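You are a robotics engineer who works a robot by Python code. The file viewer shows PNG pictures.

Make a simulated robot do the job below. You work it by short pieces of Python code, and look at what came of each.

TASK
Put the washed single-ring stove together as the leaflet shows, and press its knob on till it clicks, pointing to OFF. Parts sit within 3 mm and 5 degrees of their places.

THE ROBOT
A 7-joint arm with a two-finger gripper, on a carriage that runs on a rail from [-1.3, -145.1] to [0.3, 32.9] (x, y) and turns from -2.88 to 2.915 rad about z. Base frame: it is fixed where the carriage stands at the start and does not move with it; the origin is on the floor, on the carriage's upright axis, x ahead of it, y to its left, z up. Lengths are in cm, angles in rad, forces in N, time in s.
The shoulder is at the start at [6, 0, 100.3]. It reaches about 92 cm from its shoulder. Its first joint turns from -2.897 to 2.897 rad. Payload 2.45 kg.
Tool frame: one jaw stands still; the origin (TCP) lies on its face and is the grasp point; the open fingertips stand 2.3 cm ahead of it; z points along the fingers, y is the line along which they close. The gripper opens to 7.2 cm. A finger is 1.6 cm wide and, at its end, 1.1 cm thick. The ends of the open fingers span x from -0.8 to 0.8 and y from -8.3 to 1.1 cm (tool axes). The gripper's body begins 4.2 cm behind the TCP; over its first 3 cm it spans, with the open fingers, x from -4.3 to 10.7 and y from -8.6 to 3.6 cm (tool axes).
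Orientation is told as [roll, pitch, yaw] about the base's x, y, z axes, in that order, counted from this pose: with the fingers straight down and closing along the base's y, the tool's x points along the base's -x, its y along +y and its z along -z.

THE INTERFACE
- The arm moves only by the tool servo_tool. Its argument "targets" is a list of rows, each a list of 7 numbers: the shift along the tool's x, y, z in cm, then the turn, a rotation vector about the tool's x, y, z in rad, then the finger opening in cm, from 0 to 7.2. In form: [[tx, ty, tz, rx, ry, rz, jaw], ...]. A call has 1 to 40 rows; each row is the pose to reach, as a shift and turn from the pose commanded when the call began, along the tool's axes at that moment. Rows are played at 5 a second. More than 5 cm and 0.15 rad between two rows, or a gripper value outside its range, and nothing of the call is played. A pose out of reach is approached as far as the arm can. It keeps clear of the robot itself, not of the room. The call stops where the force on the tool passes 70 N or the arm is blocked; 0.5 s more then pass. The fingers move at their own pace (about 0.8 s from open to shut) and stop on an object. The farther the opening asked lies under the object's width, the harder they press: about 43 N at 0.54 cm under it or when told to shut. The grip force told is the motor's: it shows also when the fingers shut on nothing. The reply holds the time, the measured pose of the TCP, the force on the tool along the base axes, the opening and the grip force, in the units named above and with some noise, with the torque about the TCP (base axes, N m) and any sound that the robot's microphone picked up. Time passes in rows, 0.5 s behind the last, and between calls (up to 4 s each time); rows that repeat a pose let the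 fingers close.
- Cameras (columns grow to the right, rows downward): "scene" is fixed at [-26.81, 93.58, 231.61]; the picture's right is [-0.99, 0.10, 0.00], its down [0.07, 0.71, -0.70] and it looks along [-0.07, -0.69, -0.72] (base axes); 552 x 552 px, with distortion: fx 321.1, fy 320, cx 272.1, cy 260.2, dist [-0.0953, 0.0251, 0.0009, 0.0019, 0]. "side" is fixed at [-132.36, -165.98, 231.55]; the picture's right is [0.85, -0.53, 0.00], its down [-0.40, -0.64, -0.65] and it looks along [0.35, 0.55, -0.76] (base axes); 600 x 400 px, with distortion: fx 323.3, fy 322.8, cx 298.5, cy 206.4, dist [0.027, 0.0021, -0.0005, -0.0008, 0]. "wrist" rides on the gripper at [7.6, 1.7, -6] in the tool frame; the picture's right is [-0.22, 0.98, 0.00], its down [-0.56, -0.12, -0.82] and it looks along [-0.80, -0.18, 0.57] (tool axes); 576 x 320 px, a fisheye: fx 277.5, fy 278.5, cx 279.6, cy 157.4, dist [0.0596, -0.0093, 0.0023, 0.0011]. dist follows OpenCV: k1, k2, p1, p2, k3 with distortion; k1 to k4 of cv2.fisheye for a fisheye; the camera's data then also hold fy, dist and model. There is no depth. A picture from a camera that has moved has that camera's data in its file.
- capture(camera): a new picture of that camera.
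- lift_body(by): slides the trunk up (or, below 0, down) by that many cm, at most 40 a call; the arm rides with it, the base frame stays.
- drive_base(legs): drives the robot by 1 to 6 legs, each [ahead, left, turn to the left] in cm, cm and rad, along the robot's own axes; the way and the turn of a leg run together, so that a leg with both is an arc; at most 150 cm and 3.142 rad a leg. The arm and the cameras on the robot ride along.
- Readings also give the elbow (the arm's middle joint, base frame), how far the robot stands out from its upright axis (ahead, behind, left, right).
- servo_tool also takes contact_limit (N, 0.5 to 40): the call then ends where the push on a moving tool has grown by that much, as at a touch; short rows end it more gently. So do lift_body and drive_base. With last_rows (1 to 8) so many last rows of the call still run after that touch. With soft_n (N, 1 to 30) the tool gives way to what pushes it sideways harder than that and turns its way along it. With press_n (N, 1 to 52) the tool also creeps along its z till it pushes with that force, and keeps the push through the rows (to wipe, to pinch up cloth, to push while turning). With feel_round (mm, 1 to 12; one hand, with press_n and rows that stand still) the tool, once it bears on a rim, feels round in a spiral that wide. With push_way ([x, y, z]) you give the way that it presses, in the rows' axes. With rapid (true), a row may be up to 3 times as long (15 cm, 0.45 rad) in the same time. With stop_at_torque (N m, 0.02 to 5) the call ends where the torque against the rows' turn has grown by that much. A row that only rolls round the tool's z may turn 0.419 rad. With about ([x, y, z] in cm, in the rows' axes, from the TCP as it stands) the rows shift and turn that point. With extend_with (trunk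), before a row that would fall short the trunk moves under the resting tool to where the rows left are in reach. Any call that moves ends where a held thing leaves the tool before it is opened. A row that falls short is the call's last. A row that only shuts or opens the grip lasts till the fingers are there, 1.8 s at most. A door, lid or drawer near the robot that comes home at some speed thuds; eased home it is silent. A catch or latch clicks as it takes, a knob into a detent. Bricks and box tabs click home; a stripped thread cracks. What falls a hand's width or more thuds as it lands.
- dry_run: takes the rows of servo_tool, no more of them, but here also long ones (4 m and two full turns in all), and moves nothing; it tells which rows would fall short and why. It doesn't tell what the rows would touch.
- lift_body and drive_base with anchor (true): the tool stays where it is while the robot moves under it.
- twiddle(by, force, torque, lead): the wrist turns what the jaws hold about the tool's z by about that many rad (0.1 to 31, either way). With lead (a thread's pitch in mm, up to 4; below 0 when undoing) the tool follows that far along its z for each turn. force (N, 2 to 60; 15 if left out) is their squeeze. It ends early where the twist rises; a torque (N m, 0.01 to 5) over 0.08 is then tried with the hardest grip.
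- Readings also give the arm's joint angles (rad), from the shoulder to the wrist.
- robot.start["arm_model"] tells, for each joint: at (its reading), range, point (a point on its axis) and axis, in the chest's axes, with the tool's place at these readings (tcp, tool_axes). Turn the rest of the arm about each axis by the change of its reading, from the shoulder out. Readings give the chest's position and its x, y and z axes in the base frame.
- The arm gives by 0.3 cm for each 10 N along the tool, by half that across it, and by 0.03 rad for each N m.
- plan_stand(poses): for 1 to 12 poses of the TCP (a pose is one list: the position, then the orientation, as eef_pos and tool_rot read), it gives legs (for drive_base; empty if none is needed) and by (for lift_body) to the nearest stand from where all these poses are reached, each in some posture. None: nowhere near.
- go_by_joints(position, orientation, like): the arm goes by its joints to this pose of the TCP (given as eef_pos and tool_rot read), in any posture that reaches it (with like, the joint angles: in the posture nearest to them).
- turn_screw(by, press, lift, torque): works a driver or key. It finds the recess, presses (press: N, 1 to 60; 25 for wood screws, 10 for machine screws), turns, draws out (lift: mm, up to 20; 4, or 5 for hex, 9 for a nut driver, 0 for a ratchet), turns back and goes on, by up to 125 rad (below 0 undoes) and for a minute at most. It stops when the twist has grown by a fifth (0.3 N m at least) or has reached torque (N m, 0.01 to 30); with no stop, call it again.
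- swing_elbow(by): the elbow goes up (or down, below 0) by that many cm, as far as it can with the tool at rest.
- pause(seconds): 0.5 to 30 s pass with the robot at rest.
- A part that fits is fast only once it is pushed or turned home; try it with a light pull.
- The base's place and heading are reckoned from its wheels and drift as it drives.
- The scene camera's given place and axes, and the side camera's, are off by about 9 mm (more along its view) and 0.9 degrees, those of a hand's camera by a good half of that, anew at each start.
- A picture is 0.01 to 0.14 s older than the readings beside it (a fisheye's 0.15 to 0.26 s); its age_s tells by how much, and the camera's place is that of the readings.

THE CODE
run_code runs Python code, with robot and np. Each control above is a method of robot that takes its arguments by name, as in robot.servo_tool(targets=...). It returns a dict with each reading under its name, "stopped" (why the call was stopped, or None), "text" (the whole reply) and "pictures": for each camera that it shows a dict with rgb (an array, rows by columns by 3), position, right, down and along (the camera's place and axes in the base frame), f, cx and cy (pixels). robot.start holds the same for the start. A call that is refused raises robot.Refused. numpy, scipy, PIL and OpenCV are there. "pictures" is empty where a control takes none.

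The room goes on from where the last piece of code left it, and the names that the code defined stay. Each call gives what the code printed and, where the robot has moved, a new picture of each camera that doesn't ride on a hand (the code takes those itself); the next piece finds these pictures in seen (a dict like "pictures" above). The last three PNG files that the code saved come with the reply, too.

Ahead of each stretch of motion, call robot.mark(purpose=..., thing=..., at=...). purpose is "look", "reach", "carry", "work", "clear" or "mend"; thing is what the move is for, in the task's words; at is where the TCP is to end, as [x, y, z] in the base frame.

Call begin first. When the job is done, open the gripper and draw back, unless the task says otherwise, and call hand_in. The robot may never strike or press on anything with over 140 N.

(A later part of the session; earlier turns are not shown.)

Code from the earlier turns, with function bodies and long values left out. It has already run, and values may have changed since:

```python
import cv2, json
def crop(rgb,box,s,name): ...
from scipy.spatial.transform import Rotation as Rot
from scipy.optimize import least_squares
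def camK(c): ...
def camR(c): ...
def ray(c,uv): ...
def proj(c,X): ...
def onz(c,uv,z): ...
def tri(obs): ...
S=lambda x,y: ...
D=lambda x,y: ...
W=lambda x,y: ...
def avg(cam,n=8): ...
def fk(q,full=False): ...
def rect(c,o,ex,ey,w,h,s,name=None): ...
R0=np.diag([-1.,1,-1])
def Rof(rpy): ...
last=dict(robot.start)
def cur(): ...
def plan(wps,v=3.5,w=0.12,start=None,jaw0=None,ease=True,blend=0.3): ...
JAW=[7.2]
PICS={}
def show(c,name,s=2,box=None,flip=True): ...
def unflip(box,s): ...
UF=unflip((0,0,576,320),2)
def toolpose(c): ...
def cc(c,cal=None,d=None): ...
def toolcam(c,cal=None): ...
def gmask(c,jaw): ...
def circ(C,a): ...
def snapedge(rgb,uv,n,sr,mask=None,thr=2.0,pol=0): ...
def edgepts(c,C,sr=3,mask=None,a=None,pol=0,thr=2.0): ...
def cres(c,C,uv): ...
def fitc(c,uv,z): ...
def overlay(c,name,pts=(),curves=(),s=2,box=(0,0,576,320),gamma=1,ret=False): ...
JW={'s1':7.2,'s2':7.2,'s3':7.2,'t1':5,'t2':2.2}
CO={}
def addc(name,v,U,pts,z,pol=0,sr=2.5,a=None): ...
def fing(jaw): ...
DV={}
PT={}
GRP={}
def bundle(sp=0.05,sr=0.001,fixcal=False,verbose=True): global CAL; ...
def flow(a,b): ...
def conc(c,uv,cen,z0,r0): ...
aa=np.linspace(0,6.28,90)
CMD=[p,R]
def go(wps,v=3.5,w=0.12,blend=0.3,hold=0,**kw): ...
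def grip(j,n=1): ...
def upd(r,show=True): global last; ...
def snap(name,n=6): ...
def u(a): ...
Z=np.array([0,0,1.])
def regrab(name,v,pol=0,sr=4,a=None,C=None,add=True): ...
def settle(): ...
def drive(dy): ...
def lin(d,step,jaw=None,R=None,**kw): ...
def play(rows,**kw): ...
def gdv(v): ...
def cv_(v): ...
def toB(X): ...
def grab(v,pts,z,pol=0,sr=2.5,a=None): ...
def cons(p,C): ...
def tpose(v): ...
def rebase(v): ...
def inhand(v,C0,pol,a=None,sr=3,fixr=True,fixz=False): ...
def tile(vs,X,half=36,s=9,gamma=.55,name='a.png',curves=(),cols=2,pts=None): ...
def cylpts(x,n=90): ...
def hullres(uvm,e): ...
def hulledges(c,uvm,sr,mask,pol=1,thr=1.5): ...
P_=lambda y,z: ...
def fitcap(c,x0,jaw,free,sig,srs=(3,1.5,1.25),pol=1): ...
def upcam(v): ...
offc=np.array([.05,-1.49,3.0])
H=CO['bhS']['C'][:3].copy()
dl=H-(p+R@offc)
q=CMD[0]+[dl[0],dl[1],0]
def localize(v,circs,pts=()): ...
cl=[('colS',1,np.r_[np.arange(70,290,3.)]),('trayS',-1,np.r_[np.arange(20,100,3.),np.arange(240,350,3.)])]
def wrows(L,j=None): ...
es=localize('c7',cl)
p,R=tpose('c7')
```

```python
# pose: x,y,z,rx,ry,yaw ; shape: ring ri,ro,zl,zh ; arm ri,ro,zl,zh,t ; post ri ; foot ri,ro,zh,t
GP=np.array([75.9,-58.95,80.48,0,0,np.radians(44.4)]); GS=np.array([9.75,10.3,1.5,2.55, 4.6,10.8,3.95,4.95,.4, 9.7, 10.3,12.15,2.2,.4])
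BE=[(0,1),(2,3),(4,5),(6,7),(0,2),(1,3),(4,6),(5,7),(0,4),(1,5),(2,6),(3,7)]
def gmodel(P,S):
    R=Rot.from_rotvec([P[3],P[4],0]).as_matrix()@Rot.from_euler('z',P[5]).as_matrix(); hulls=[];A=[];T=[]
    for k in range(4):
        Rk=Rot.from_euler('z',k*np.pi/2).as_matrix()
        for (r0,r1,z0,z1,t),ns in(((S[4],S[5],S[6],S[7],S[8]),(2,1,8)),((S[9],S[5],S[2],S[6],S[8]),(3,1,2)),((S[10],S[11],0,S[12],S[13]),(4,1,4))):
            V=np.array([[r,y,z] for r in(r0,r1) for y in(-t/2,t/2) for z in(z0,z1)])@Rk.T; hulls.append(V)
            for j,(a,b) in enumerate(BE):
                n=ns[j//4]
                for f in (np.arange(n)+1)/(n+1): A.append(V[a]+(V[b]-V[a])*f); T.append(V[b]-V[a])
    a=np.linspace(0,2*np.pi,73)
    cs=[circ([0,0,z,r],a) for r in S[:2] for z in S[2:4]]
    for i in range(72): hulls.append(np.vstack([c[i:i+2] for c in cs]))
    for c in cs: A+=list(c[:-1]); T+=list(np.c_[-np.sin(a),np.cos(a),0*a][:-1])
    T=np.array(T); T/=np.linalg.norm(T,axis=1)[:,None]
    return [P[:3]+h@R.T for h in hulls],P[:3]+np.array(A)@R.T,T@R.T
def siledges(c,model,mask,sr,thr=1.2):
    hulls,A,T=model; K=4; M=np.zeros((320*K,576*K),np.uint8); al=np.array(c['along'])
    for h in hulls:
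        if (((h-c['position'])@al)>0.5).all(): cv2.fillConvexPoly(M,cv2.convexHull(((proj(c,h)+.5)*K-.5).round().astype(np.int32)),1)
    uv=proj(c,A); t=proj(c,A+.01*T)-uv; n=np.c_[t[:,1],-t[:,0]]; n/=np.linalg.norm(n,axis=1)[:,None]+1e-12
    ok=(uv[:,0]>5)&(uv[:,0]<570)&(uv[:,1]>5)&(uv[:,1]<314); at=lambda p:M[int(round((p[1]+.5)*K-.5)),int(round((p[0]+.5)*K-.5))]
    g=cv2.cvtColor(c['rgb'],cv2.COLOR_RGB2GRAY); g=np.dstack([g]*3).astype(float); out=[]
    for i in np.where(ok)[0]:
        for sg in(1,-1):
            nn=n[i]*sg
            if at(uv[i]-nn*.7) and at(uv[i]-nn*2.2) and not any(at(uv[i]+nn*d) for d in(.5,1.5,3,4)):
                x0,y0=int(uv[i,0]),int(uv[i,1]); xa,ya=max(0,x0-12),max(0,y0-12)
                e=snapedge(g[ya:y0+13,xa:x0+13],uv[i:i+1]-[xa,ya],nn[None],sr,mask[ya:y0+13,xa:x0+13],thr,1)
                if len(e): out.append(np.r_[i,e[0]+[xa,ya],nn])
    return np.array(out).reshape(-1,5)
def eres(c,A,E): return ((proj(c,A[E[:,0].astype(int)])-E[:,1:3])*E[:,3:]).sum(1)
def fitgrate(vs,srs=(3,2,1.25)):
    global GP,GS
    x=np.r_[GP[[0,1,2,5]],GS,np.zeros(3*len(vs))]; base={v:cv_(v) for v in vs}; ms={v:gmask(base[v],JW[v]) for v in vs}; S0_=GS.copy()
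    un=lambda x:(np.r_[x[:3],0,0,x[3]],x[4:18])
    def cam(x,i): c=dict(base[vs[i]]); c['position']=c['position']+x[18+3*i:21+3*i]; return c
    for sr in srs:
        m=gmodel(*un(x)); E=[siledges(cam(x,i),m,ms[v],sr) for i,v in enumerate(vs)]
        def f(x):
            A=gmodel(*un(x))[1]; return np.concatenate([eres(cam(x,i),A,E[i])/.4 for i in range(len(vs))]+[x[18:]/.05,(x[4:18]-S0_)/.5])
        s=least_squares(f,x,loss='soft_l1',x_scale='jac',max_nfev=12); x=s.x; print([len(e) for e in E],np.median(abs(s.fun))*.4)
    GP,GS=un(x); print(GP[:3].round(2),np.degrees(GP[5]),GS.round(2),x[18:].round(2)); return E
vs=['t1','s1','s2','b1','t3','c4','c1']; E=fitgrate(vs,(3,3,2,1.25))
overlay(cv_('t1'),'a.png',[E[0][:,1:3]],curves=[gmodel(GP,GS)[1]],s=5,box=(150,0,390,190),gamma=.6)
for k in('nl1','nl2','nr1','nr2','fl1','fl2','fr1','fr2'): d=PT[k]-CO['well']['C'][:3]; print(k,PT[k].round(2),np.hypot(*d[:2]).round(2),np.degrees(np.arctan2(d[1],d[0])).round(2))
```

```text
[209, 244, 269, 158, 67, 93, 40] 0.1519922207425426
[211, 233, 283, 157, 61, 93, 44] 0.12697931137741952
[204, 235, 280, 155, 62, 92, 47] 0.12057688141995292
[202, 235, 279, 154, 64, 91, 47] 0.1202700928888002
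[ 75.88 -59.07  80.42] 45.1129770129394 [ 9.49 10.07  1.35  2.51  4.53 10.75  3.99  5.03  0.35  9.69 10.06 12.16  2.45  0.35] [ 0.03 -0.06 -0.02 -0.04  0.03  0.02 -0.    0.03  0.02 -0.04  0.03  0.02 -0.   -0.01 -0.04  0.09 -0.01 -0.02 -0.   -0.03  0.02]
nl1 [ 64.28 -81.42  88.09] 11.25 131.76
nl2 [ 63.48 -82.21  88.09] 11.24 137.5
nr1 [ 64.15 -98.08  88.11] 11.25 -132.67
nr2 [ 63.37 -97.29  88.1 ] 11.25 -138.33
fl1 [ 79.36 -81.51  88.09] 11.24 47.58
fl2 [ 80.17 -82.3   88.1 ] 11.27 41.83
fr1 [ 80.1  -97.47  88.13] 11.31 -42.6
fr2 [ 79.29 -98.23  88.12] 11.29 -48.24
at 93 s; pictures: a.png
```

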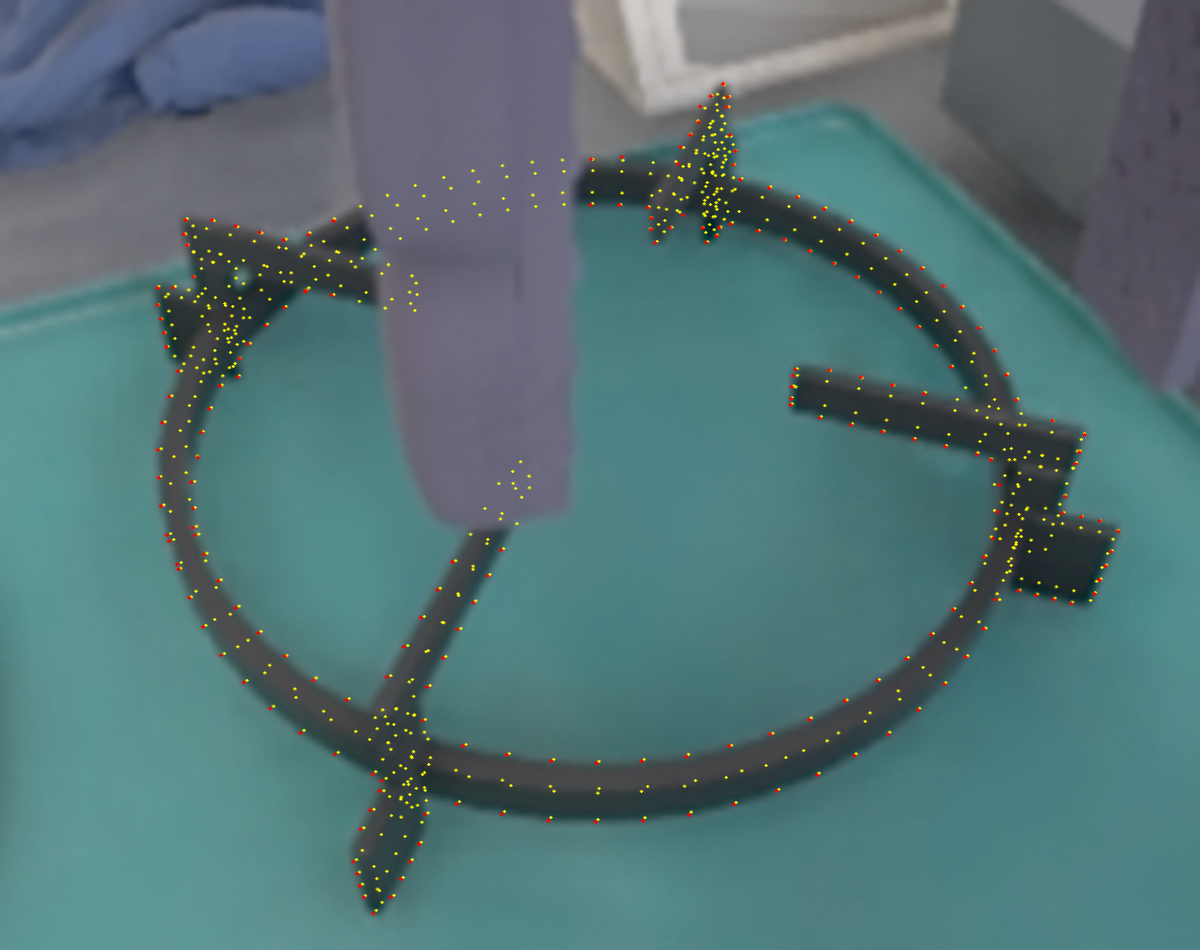

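```python
rebase('c7')
robot.mark(purpose='clear',thing='burner cap',at=[71,-86,97])
play([[0,0.08,0,0,0,0,3.9],[0,0.28,-0.03,0,0,0,3.9],[0,0.35,-0.2,0,0,0,3.9]])
snap('c8'); GRP['c8']='B'; overlay(cv_('c8'),'b.png',s=5,box=(130,0,340,170),gamma=.6)
psi=GP[5]-np.pi/2; n=u(psi+np.pi/2); ga=np.r_[GP[:2],0]-5.5*u(psi)
robot.mark(purpose='reach',thing='pan support',at=list(ga+.2*n+Z*85.9))
p=CMD[0].copy()
go([(p+Z*4,CMD[1],3.9),(ga+.9*n+Z*94.5+[0,-3,0],[0,0,psi+.05],2.0),(ga+.9*n+Z*89,[0,0,psi],1.8)],v=3.8,blend=.45)
settle(); snap('g1'); GRP['g1']='B'
def fitpose(c,P0,jaw,free,sig,srs=(4,2,1.25)):
    P=np.array(P0,float); m=gmask(c,jaw)
    for sr in srs:
        E=siledges(c,gmodel(P,GS),m,sr)
        def f(y):
            Q=P.copy(); Q[free]=y; return np.r_[eres(c,gmodel(Q,GS)[1],E)/.4,(y-np.array(P0)[free])/sig]
        s=least_squares(f,P[free],loss='soft_l1',x_scale='jac',max_nfev=15); P[free]=s.x
    print('grate',P[:3].round(2),np.degrees(P[3:]).round(2),len(E),np.median(abs(s.fun))*.4); return E,P
E,G1=fitpose(cv_('g1'),GP,JW['g1'],[0,1,2,5],np.array([1,1,.1,.05]))
overlay(cv_('g1'),'a.png',[E[:,1:3]],curves=[gmodel(GP,GS)[1]],gamma=.7);
```

```text
rebase [ 0.07 -0.02 -0.02]
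time_s: 93.8 | eef_pos: [71.36, -87.92, 92.77] | tool_rot: [0.0, 0.005, 0.098] | ft_force: [0.2, -0.6, 0.3] | moment: [0.04, -0.01, 0.0] | width: 3.9 | grasp_force: 0.1 | joint angles: [0.127, 0.984, -0.14, 0.986, -0.276, 1.4, -0.738] | chest position: [-0.62, -76.27, 100.57]
   eef-cmd [-0.24  0.12 -0.06]
time_s: 96.8 | eef_pos: [72.47, -54.4, 89.06] | tool_rot: [-0.005, 0.002, -0.778] | ft_force: [0.2, -0.4, -0.7] | moment: [-0.03, -0.01, 0.0] | width: 1.76 | grasp_force: 0.2 | joint angles: [-0.408, 1.166, -0.335, 0.738, -0.122, 1.518, 0.524] | chest position: [-0.62, -76.27, 100.57]
   eef-cmd [-0.15  0.15  0.06]
time_s: 97.3 | eef_pos: [72.45, -54.49, 89.07] | tool_rot: [-0.002, 0.002, -0.788] | ft_force: [0.4, 0.5, 0.5] | mean force: [0.13, 0.04, 0.07] | moment: [0.04, 0.0, 0.02] | width: 1.76 | grasp_force: 0.1 | joint angles: [-0.408, 1.164, -0.335, 0.742, -0.12, 1.517, 0.531] | chest position: [-0.62, -76.27, 100.57]
grate [ 75.81 -59.07  80.51] [ 0.   0.  44.9] 130 0.1673995323829601
at 97 s; pictures: scene, side, b.png, a.png
```

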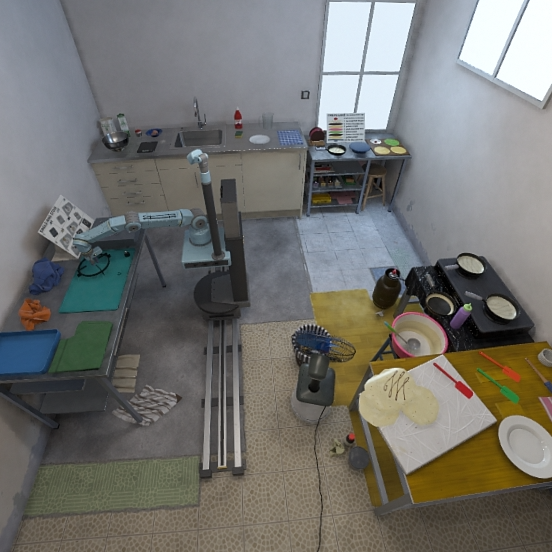

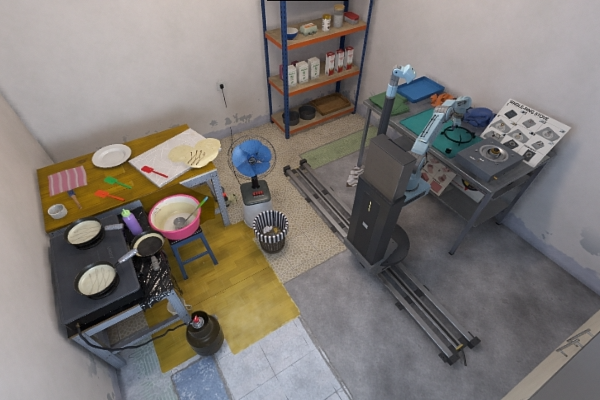

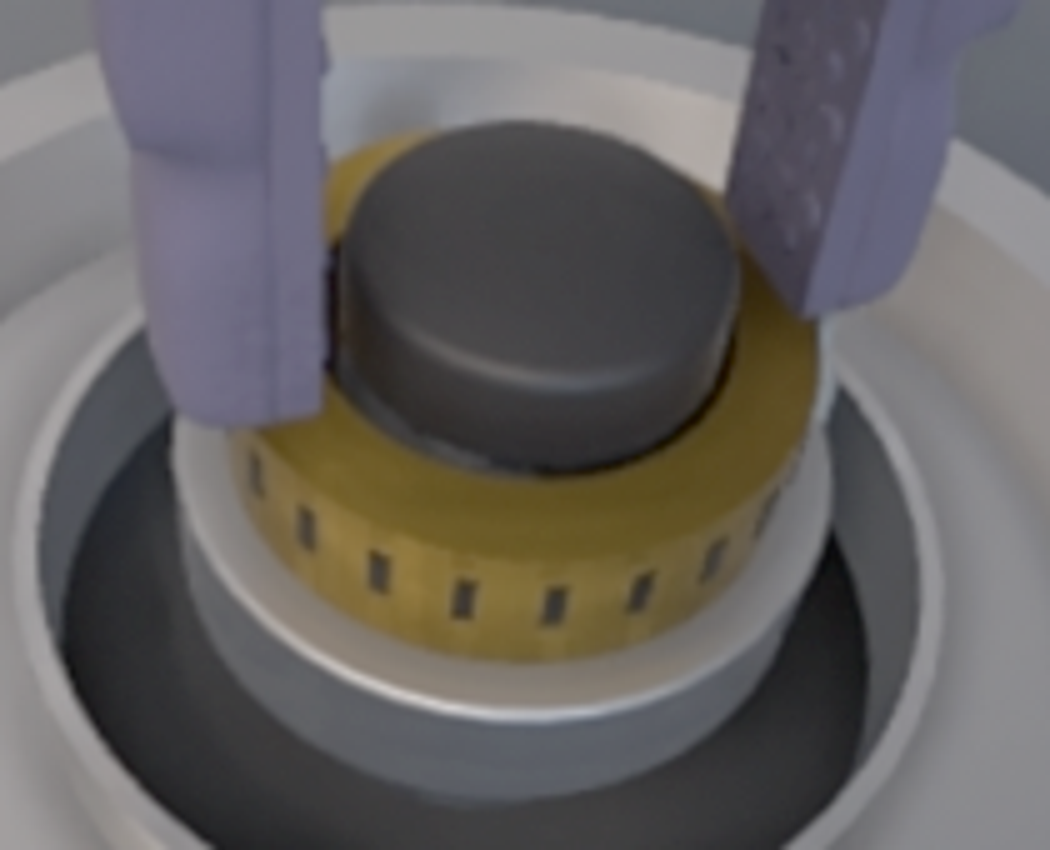

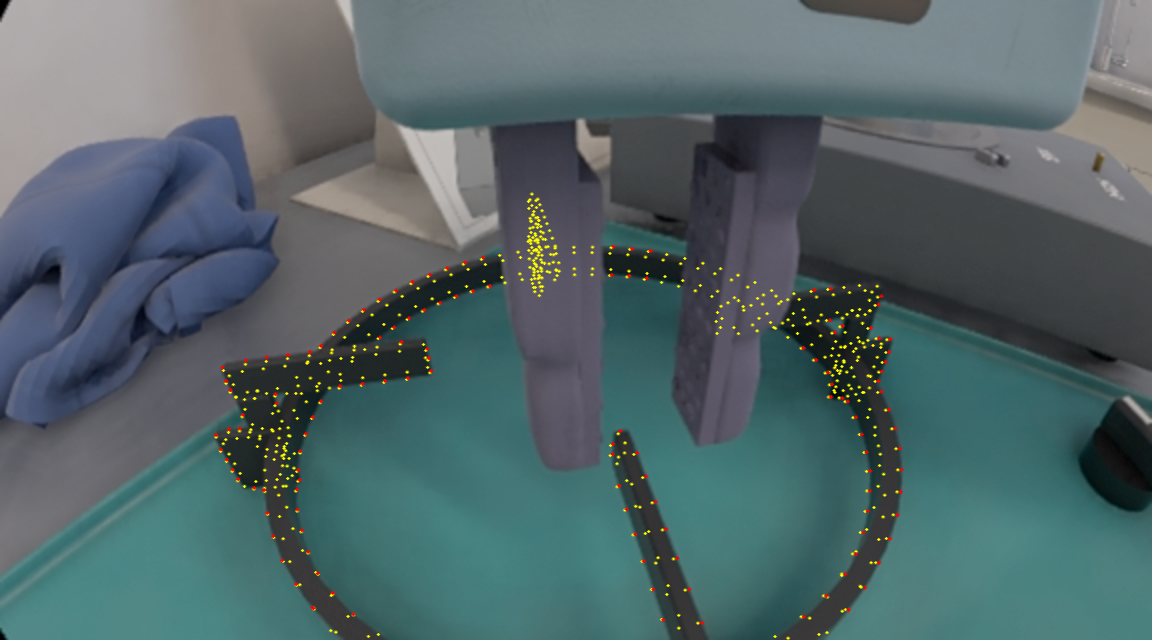

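```python
rebase('g1'); psi=G1[5]-np.pi/2; n=u(psi+np.pi/2); ga=np.r_[G1[:2],0]-5.5*u(psi); Rgq=Rof([0,0,psi])
go([(ga+.7*n+Z*87.3,Rgq,1.5),(ga+.26*n+Z*85.9,Rgq,1.3)],v=1.0)
snap('g2'); GRP['g2']='B'; E,G2=fitpose(cv_('g2'),G1,JW['g2'],[0,1,2,5],np.array([1,1,.2,.05])); assert np.linalg.norm(G2[:2]-G1[:2])<.3 and len(E)>50
grip(0,2)
snap('g3'); GRP['g3']='B'
GH0=np.array([5.5,-.18,-5.42,0,0,0.]); E,GH=fitpose(upcam('g3'),GH0,JW['g3'],[0,1,2,3,4,5],np.array([1,1,.3,.05,.05,.05]))
overlay(upcam('g3'),'b.png',[E[:,1:3]],gamma=.7)
assert .15<last['width']<.6
SG=np.r_[np.mean([PT[k] for k in('nl1','nl2','nr1','nr2','fl1','fl2','fr1','fr2')],0)[:2],0]; psi3=np.radians(44.6-90)
gt=SG-Rot.from_euler('z',psi3).apply([GH[0],GH[1],0])
robot.mark(purpose='carry',thing='pan support',at=list(gt+Z*92.85))
p=CMD[0].copy()
go([(p+Z*5,Rgq,0),([p[0]-1.5,p[1]-1.5,96.5],Rgq,0)],v=2.2,blend=.5)
snap('g4'); GRP['g4']='B'; E,GH2=fitpose(upcam('g4'),GH,JW['g4'],[0,1,2,3,4,5],np.array([1,1,.3,.05,.05,.05]))
overlay(upcam('g4'),'a.png',[E[:,1:3]],curves=[gmodel(GH,GS)[1]],gamma=.7);
```

```text
rebase [-0.16  0.05  0.03]
time_s: 98.8 | eef_pos: [72.18, -54.95, 85.93] | tool_rot: [-0.002, 0.002, -0.786] | ft_force: [0.9, -0.2, -0.4] | moment: [0.01, 0.0, 0.0] | width: 1.44 | grasp_force: 0.0 | joint angles: [-0.408, 1.18, -0.323, 0.81, -0.082, 1.412, 0.553] | chest position: [-0.62, -76.27, 100.57]
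   eef-cmd [0.07 0.04 0.03]
grate [ 75.84 -59.07  80.25] [ 0.    0.   45.18] 128 0.21187683298085702
time_s: 99.8 | eef_pos: [72.14, -54.92, 85.78] | tool_rot: [-0.002, 0.002, -0.786] | ft_force: [-0.7, -1.8, 1.2] | mean force: [-0.17, -0.21, -0.13] | moment: [-0.02, 0.01, 0.01] | width: 0.42 | grasp_force: 40.9 | joint angles: [-0.407, 1.178, -0.323, 0.813, -0.08, 1.41, 0.553] | chest position: [-0.62, -76.28, 100.57]
   eef-cmd [ 0.03  0.07 -0.12]
grate [ 5.43 -0.16 -5.37] [ 0.26 -0.01  0.17] 126 0.24919819481466707
time_s: 101.7 | eef_pos: [70.78, -56.68, 96.54] | tool_rot: [-0.004, 0.007, -0.788] | ft_force: [-0.5, 0.6, -3.3] | moment: [0.1, 0.14, 0.0] | width: 0.42 | grasp_force: 40.7 | joint angles: [-0.405, 1.009, -0.344, 0.846, -0.168, 1.588, 0.469] | chest position: [-0.6, -76.27, 100.57]
   eef-cmd [ 0.17 -0.19  0.04]
grate [ 5.42 -0.16 -5.35] [0.1  0.04 0.13] 128 0.21792196867113658
at 102 s; pictures: scene, side, b.png, a.png
```

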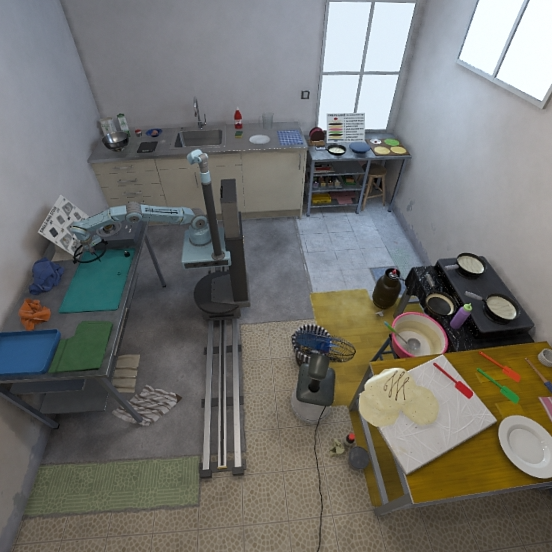

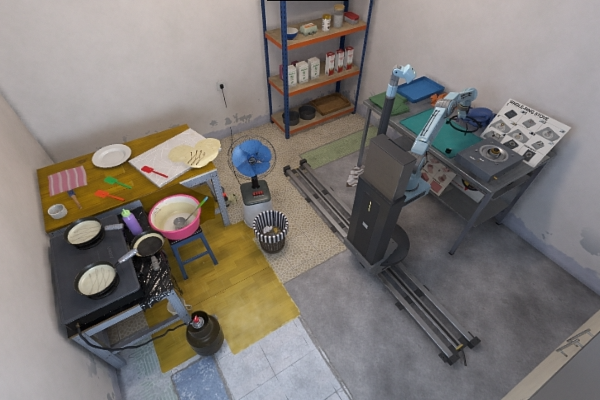

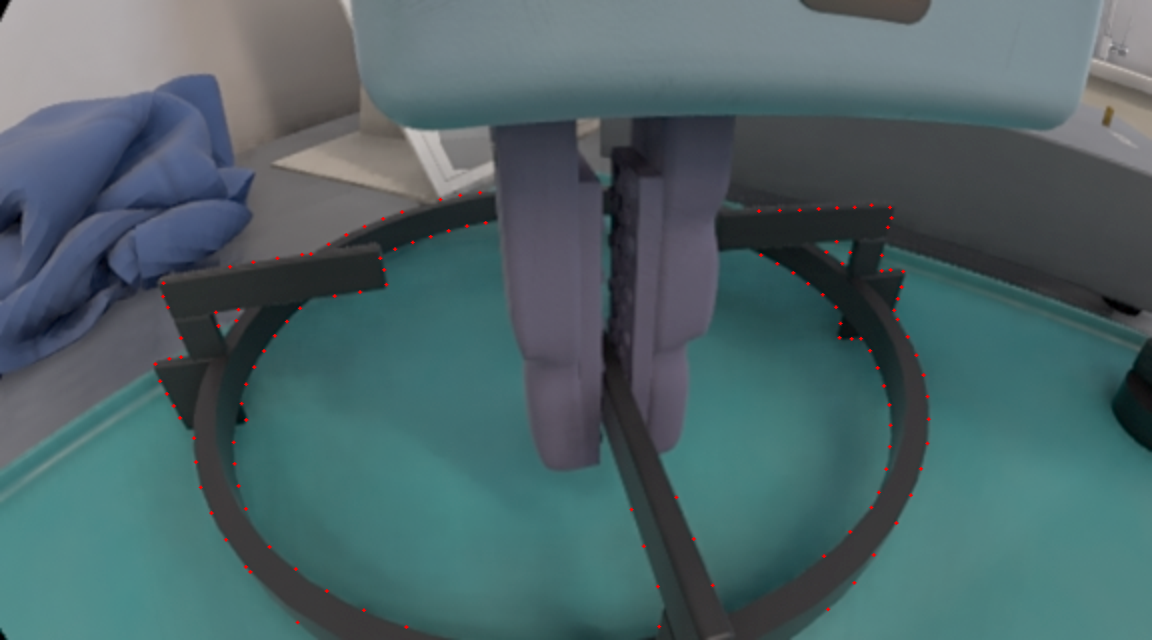

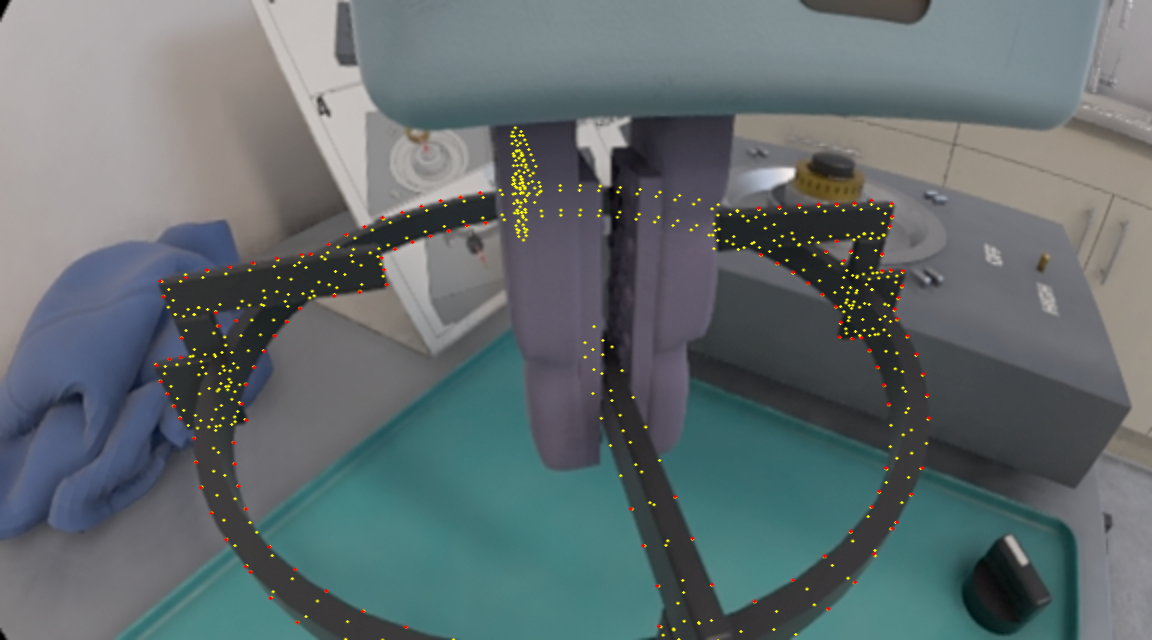

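```python
Rgs=Rof([0.003,-0.006,psi3-GH2[5]])
go([([69.5,-66,97.8],Rgs,0),(gt+Z*97.8,Rgs,0),(gt+Z*94.0,Rgs,0)],v=3.0,blend=.5)
settle(); snap('g5',10); GRP['g5']='B'
E,GH3=fitpose(upcam('g5'),GH2,JW['g5'],[0,1,2,3,4,5],np.array([1,1,.3,.05,.05,.05]),srs=(1.5,1.25))
overlay(cv_('g5'),'a.png',curves=[circ(CO['trayS']['C'],aa),circ(CO['colS']['C'],aa),np.array([PT[k] for k in('ign','nl1','nl2','nr1','nr2','fl1','fl2','fr1','fr2','cFR','cNR','cFL','spt')])],gamma=.7);
Us=tile(['g5'],(PT['fl1']+PT['fl2'])/2,half=36,s=10,name='b.png');Us+=tile(['g5'],(PT['nr1']+PT['nr2'])/2,half=36,s=10,name='c.png')
```

```text
time_s: 104.9 | eef_pos: [68.26, -85.88, 94.01] | tool_rot: [-0.004, -0.003, -0.794] | ft_force: [0.1, 0.3, -3.1] | moment: [0.12, 0.08, 0.03] | width: 0.42 | grasp_force: 41.1 | joint angles: [-0.014, 0.883, -0.349, 1.204, -0.066, 1.302, 0.093] | chest position: [-0.61, -76.28, 100.58]
   eef-cmd [ 0.19 -0.04  0.01]
time_s: 105.4 | eef_pos: [68.26, -85.87, 94.0] | tool_rot: [-0.004, -0.003, -0.794] | ft_force: [0.5, 0.4, -2.7] | mean force: [0.25, -0.34, -3.19] | moment: [0.15, 0.11, -0.03] | width: 0.42 | grasp_force: 41.4 | joint angles: [-0.014, 0.883, -0.349, 1.204, -0.066, 1.3, 0.093] | chest position: [-0.61, -76.28, 100.57]
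grate [ 5.42 -0.16 -5.35] [0.04 0.13 0.09] 129 0.1842929535625556
at 105 s; pictures: scene, side, a.png, b.png, c.png
```

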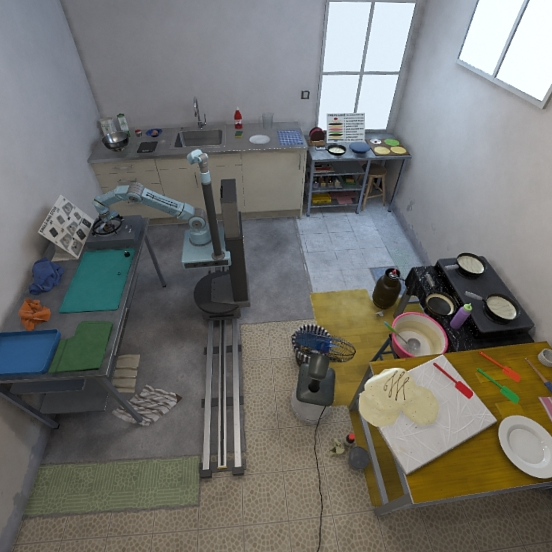

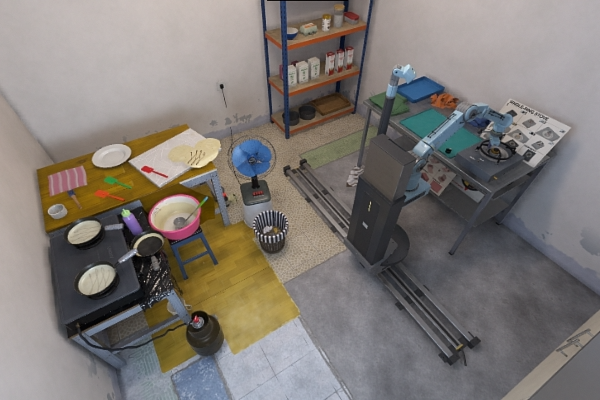

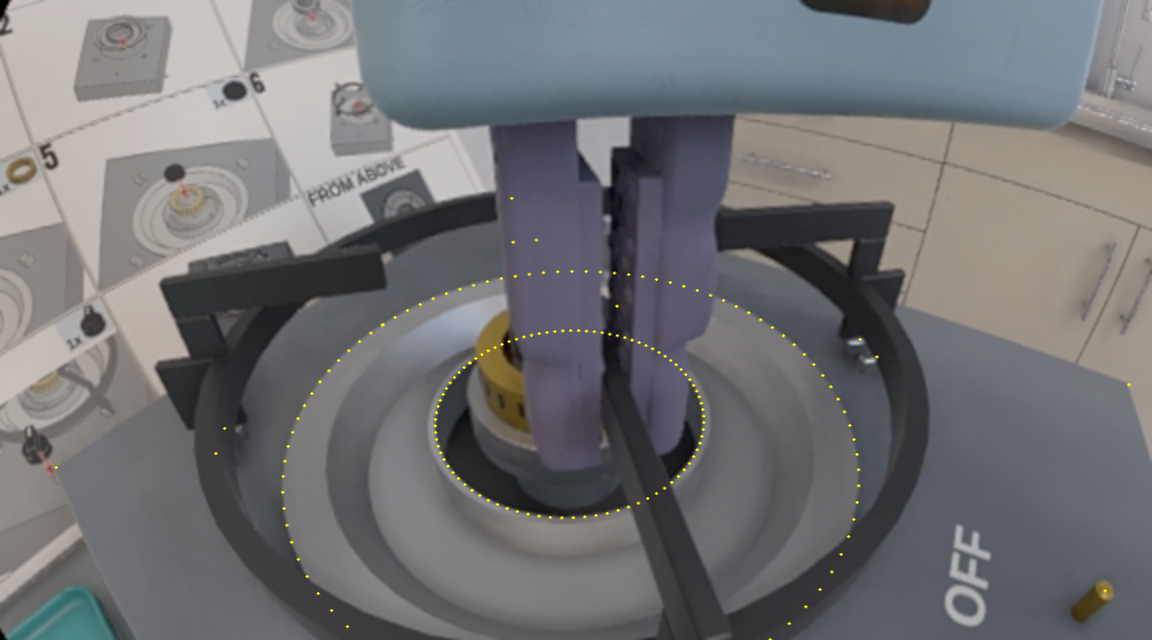

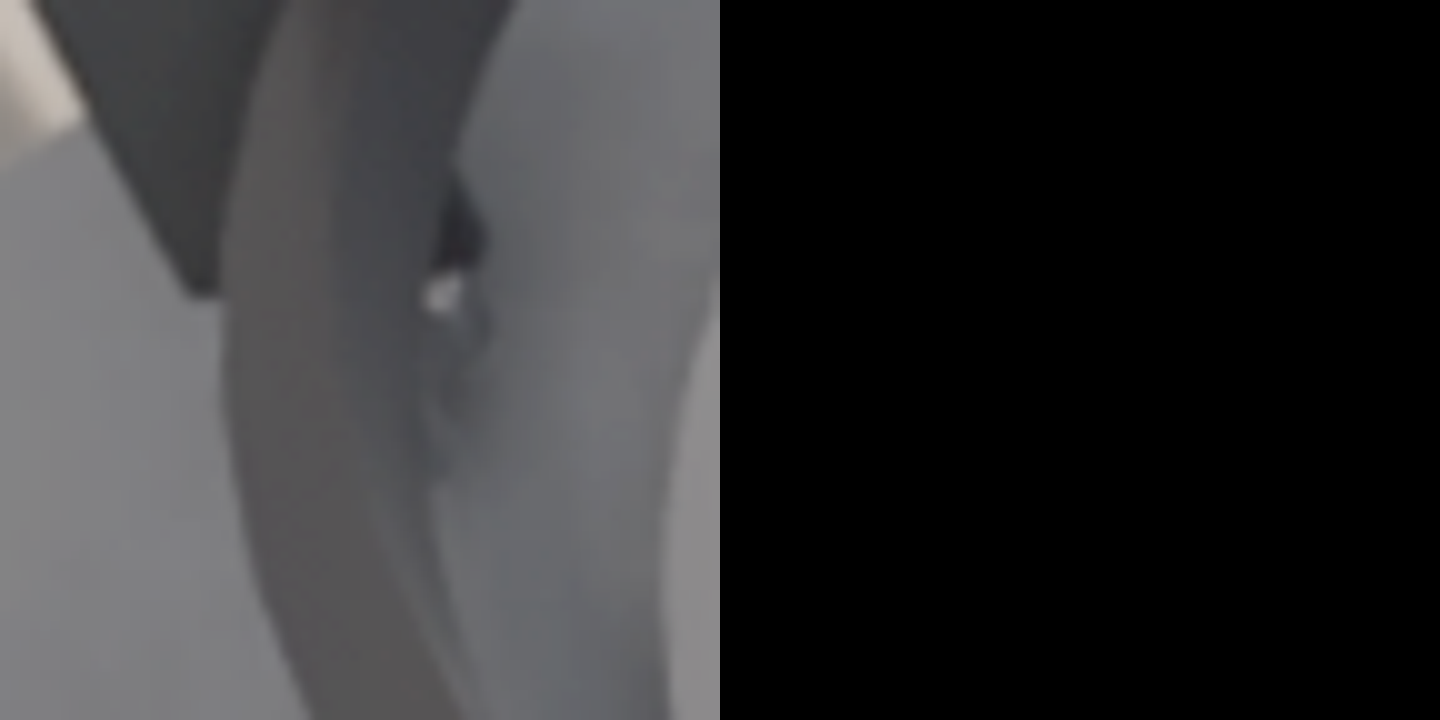

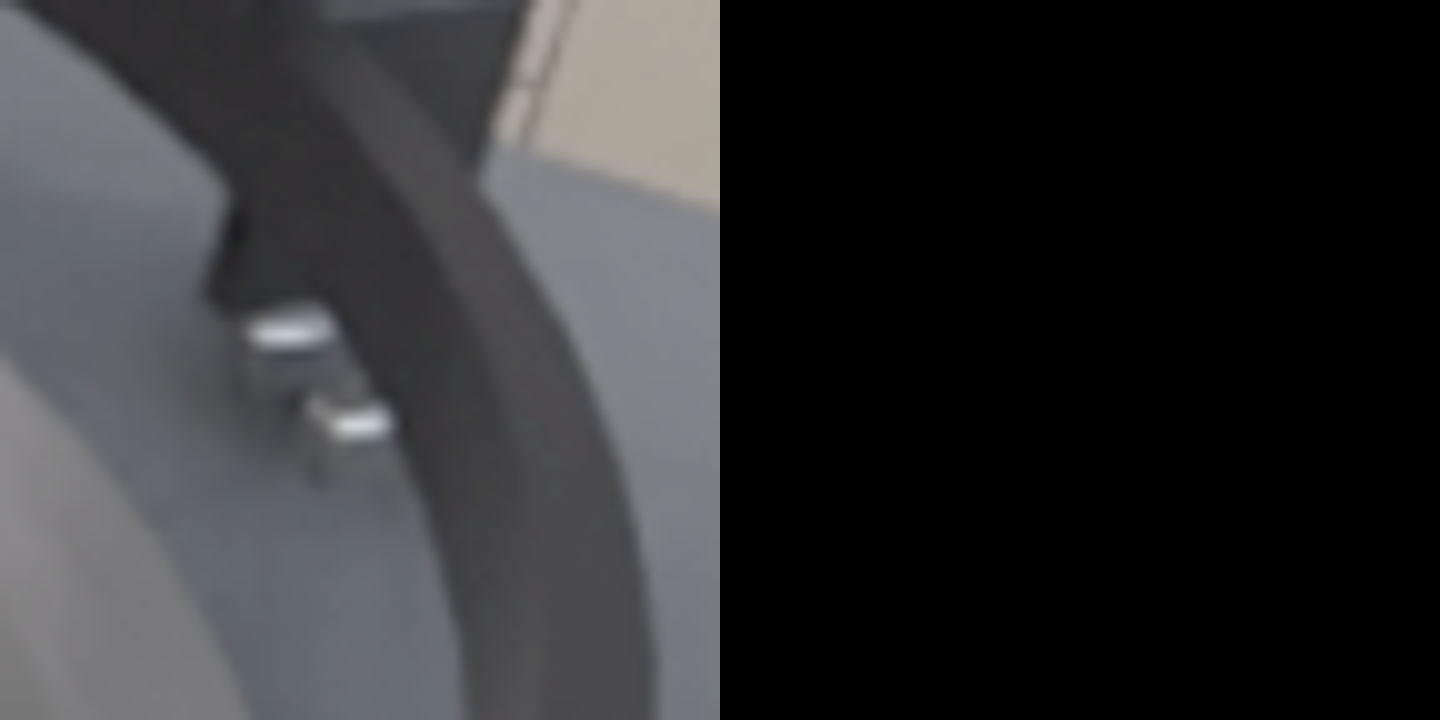

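```python
cg=[('colS',1,np.r_[np.arange(10,125,3.),np.arange(165,260,3.)]),('trayS',-1,np.r_[np.arange(-20,75,3.),np.arange(190,285,3.)])]
es=localize('g5',cg,[('spt',UF(1104,589)),('cNR',UF(1126,383))])
def gerr(v,GHx):
    p,R=tpose(v); W_=R@R0; Rg_=W_@Rot.from_rotvec([GHx[3],GHx[4],0]).as_matrix()@Rot.from_euler('z',GHx[5]).as_matrix(); cen=p+W_@GHx[:3]; ts=[]
    for k,nm in enumerate(('fr','fl','nl','nr')):
        f=cen+Rg_@(11.25*u(k*np.pi/2)); s=(PT[nm+'1']+PT[nm+'2'])/2; t=(s-f)@(Rg_@u((k+1)*np.pi/2)); ts.append(t); print(nm,'tang',t.round(3),'z',f[2].round(2))
    d=SG-cen; d[2]=0; print('shift',d.round(3),'turn',np.mean(ts)/11.25); return d,np.mean(ts)/11.25,cen
GH3[1]=-.19
d,dth,cen=gerr('g5',GH3)
overlay(cv_('g5'),'a.png',es,curves=[np.array([PT[k] for k in('nr1','nr2','fl1','fl2','cNR','cFL','spt')])],gamma=.7); show(PICS['g5'],'b.png',12,(0,0,110,65))
```

```text
loc [-0.0115  0.0205  0.0008  0.001   0.0004 -0.0024] 0.07244564791253627
fr tang -0.059 z 88.63
fl tang 0.256 z 88.62
nl tang 0.122 z 88.65
nr tang -0.194 z 88.66
shift [-0.205  0.082  0.   ] turn 0.0028004121630549063
at 105 s; pictures: a.png, b.png
```

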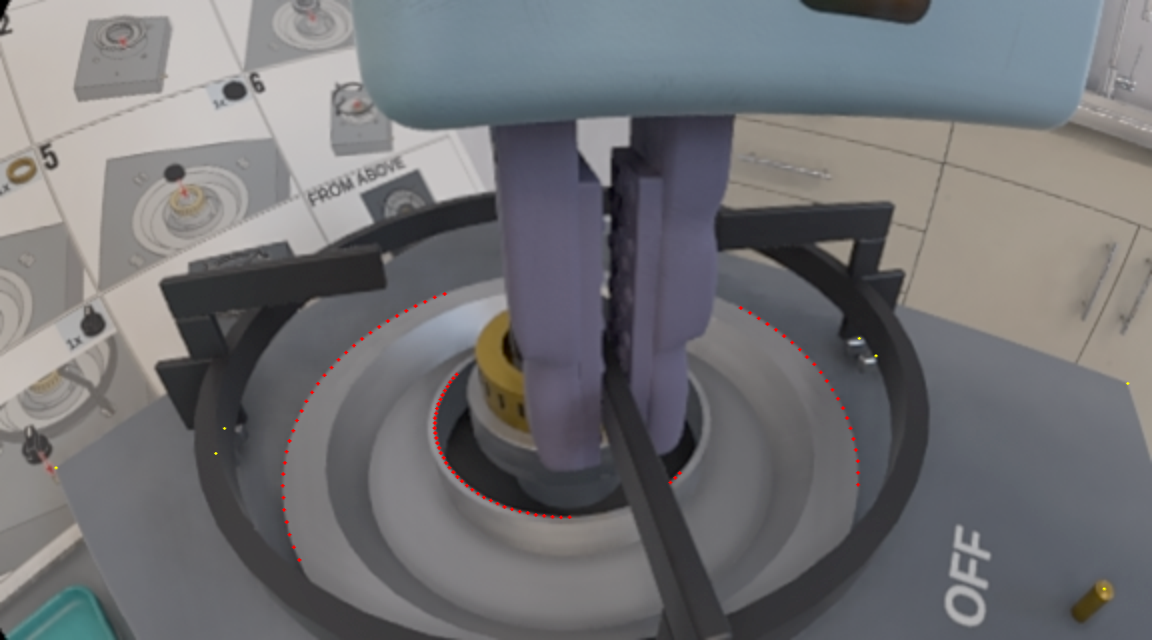

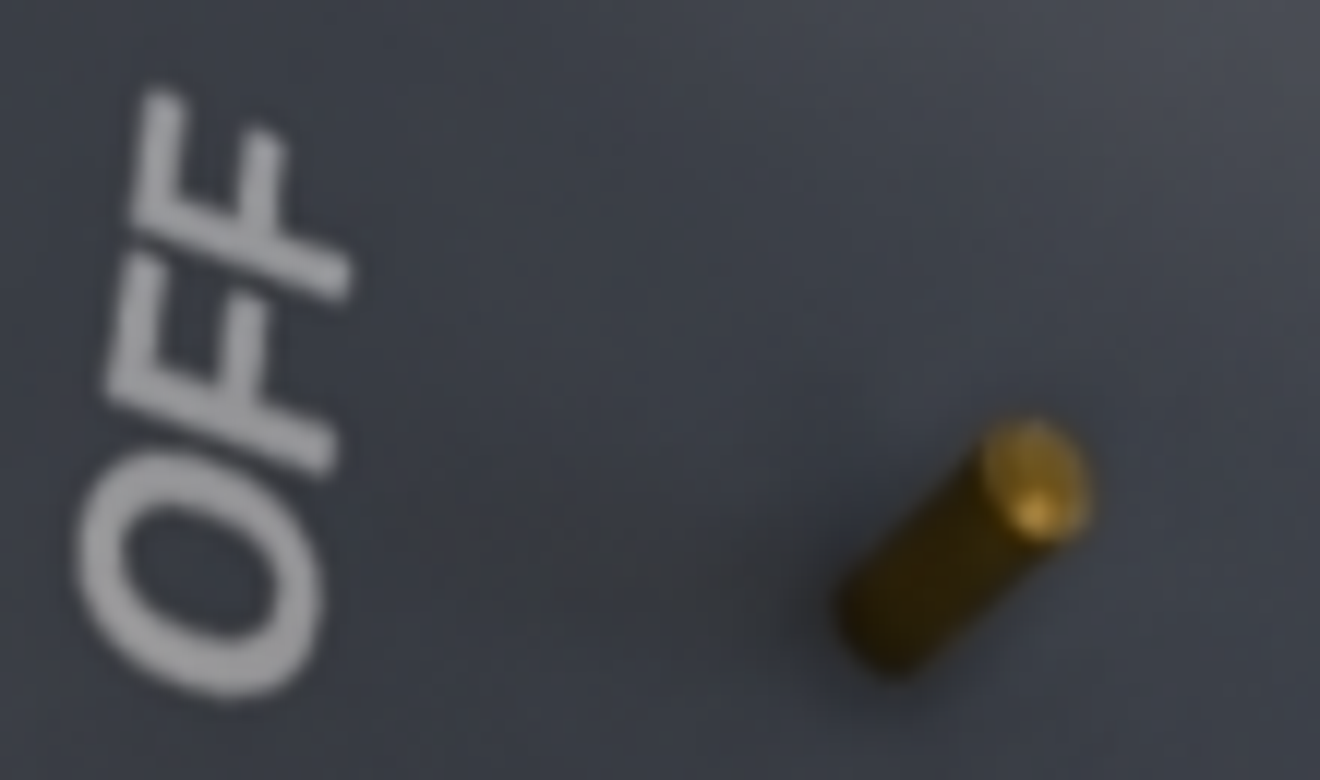

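```python
rows=wrows([[-.14,.05,-.15],[-.215,.07,-.3]]+[[-.215,.07,-.3-.15*(i+1)] for i in range(8)])
for r in rows: r[5]=-float(dth)
play(rows,contact_limit=6)
snap('g6'); GRP['g6']='B'
E,GH4=fitpose(upcam('g6'),GH3,JW['g6'],[0,1,2,3,4,5],np.array([1,1,.3,.05,.05,.05]),srs=(2.5,1.25))
es=localize('g6',cg); gerr('g6',GH3)
overlay(cv_('g6'),'a.png',gamma=.6);
```

```text
time_s: 108.1 | eef_pos: [67.94, -85.75, 93.04] | tool_rot: [-0.002, -0.003, -0.794] | ft_force: [-0.2, -1.6, -1.4] | moment: [0.02, 0.01, 0.0] | width: 0.42 | grasp_force: 41.6 | joint angles: [-0.016, 0.885, -0.346, 1.236, -0.049, 1.257, 0.101] | chest position: [-0.61, -76.28, 100.57] | stopped in row 10: the force on the tool changed by as much as was asked; the commanded pose now lies on the row's line, as far along as the tool got
   eef-cmd [0.08 0.02 0.04]
grate [ 5.41 -0.16 -5.37] [0.11 0.34 0.12] 130 0.23957034489488047
loc [-0.042  -0.0024 -0.0696  0.0005  0.0007 -0.0001] 0.09523741164000876
fr tang 0.083 z 87.56
fl tang -0.059 z 87.54
nl tang -0.084 z 87.55
nr tang 0.058 z 87.57
shift [0.12  0.003 0.   ] turn -5.381812643163962e-05
at 108 s; pictures: scene, side, a.png
```

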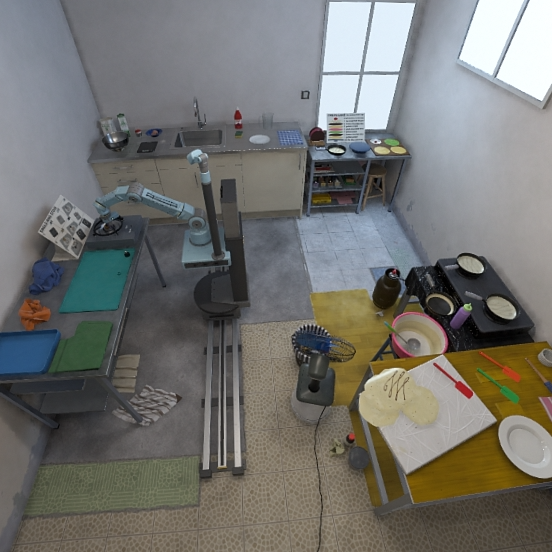

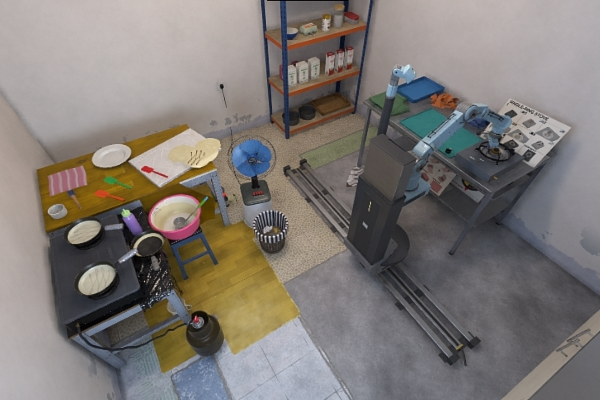

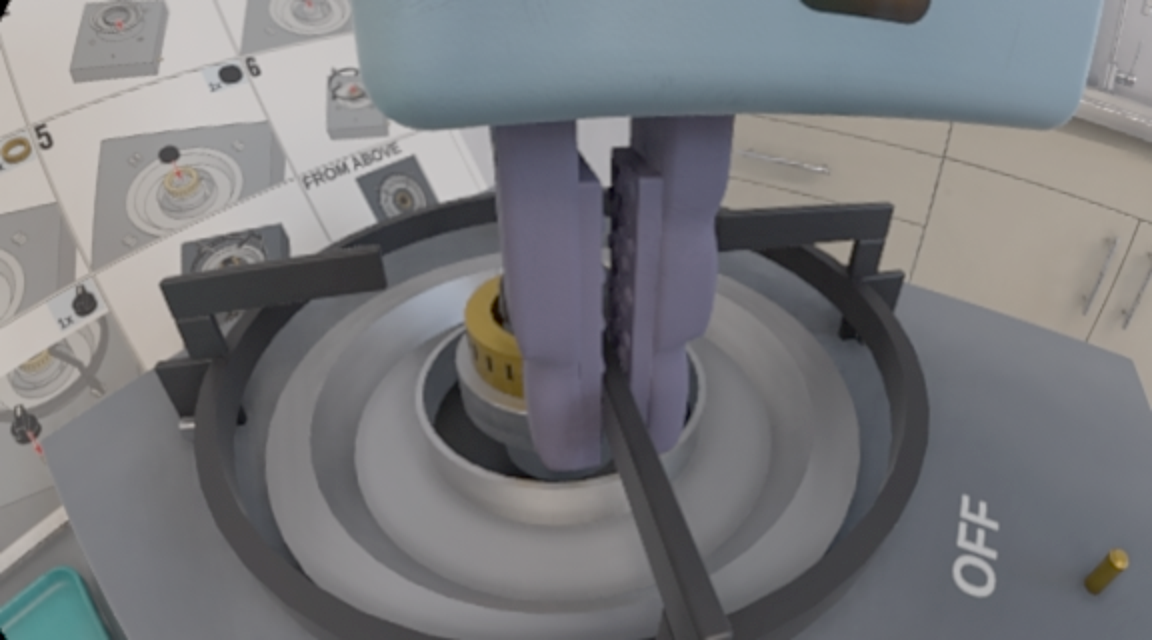

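```python
def kmodel(P,S):
    # S: base r, base h, bar half length, bar thickness, top z
    R=Rot.from_rotvec([P[3],P[4],0]).as_matrix()@Rot.from_euler('z',P[5]).as_matrix(); A=[];T=[]
    V=np.array([[r,y,z] for r in(-S[2],S[2]) for y in(-S[3]/2,S[3]/2) for z in(S[1],S[4])]); hulls=[V]
    for j,(a,b) in enumerate(BE):
        n=(5,3,10)[j//4]
        for f in (np.arange(n)+1)/(n+1): A.append(V[a]+(V[b]-V[a])*f); T.append(V[b]-V[a])
    a=np.linspace(0,2*np.pi,48,endpoint=False); cs=[circ([0,0,z,S[0]],a) for z in(0,S[1])]; hulls.append(np.vstack(cs))
    for c in cs: A+=list(c); T+=list(np.c_[-np.sin(a),np.cos(a),0*a])
    T=np.array(T); T/=np.linalg.norm(T,axis=1)[:,None]
    return [P[:3]+h@R.T for h in hulls],P[:3]+np.array(A)@R.T,T@R.T
dk=PT['kw1']-PT['kw2']; ka=np.arctan2(dk[1],dk[0]); print(PT['kw1'],PT['kw2'],np.degrees(ka))
KP=np.r_[PT['kw1'][:2]-1.8*u(ka)[:2],80.45,0,0,ka]; KS=np.array([1.95,1.2,1.85,.8,2.7])
def fitknob(vs,srs=(3,2,1.25)):
    global KP,KS
    x=np.r_[KP[[0,1,2,5]],KS,np.zeros(3*len(vs))]; base={v:cv_(v) for v in vs}; ms={v:gmask(base[v],JW[v]) for v in vs}; S0_=KS.copy()
    un=lambda x:(np.r_[x[:3],0,0,x[3]],x[4:9])
    def cam(x,i): c=dict(base[vs[i]]); c['position']=c['position']+x[9+3*i:12+3*i]; return c
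    for sr in srs:
        m=kmodel(*un(x)); E=[siledges(cam(x,i),m,ms[v],sr) for i,v in enumerate(vs)]
        def f(x):
            A=kmodel(*un(x))[1]; return np.concatenate([eres(cam(x,i),A,E[i])/.4 for i in range(len(vs))]+[x[9:]/.05,(x[4:9]-S0_)/.5])
        s=least_squares(f,x,loss='soft_l1',x_scale='jac',max_nfev=15); x=s.x; print([len(e) for e in E],np.median(abs(s.fun))*.4)
    KP,KS=un(x); print(KP[:3].round(2),np.degrees(KP[5]),KS.round(3),x[9:].round(2)); return E
vs=['t2','b1','c1','t3','b2','r1']; E=fitknob(vs,(3,3,2,1.25))
tile(vs,KP[:3]+Z*1.3,half=36,s=6,cols=3,curves=[kmodel(KP,KS)[1]],pts={v:[E[i][:,1:3]] for i,v in enumerate(vs)},name='b.png')
rebase('g6')
robot.mark(purpose='clear',thing='pan support',at=[60,-76,98.5])
play([[0,0.1,0,0,0,0,1.6],[0,0.4,0,0,0,0,1.6],[0,0.5,-0.3,0,0,0,1.6]])
p=CMD[0].copy()
go([(p+Z*4.5,CMD[1],1.6),([58,-80,99],[0,0,-.83],2.2)],v=3,blend=.4)
settle(); snap('g7',10); GRP['g7']='B'
E,G7=fitpose(cv_('g7'),np.r_[SG[:2],87.43,0,0,np.radians(44.6)],JW['g7'],[0,1,2,3,4,5],np.array([1,1,.5,.05,.05,.05]),srs=(3,2,1.25))
overlay(cv_('g7'),'a.png',s=4,box=(130,0,490,230),gamma=.6);
```

```text
[ 56.93291088 -68.94241181  83.23419775] [ 55.92772266 -67.70587038  83.2132274 ] -50.89223597688489
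[58, 62, 64, 56, 39, 21] 0.12104704076610712
[57, 61, 61, 57, 38, 24] 0.12033119604378242
[57, 59, 61, 55, 35, 23] 0.11610472028099782
[58, 59, 62, 57, 37, 24] 0.11683002601943514
[ 55.9  -67.64  80.41] -52.246578439850595 [1.855 1.177 1.728 1.117 2.518] [ 0.03 -0.    0.03  0.04  0.   -0.    0.08 -0.08  0.02 -0.05  0.04 -0.03 -0.03  0.01 -0.02 -0.04  0.    0.  ]
rebase [ 0.13 -0.03 -0.1 ]
time_s: 108.9 | eef_pos: [68.35, -85.32, 93.24] | tool_rot: [-0.002, -0.005, -0.794] | ft_force: [-0.5, 0.1, -0.8] | moment: [-0.02, 0.03, 0.01] | width: 1.63 | grasp_force: 0.0 | joint angles: [-0.019, 0.892, -0.346, 1.211, -0.058, 1.279, 0.105] | chest position: [-0.62, -76.27, 100.58]
   eef-cmd [0.01 0.13 0.05]
time_s: 111.0 | eef_pos: [58.08, -79.89, 99.11] | tool_rot: [-0.007, 0.003, -0.83] | ft_force: [-0.4, -0.5, 0.0] | moment: [0.02, 0.03, -0.01] | width: 2.22 | grasp_force: 0.0 | joint angles: [-0.183, 0.576, -0.389, 1.651, -0.059, 1.138, 0.239] | chest position: [-0.61, -76.28, 100.57]
   eef-cmd [0.08 0.11 0.11]
time_s: 111.5 | eef_pos: [58.09, -79.87, 99.12] | tool_rot: [-0.007, 0.003, -0.83] | ft_force: [0.8, 0.5, 0.2] | mean force: [-0.27, -0.1, -0.03] | moment: [-0.01, -0.01, -0.03] | width: 2.22 | grasp_force: 0.1 | joint angles: [-0.183, 0.578, -0.389, 1.649, -0.059, 1.14, 0.239] | chest position: [-0.62, -76.27, 100.58]
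grate [ 71.75 -89.74  87.5 ] [-0.09 -0.01 44.54] 193 0.18147648146255563
at 111 s; pictures: scene, side, b.png, a.png
```

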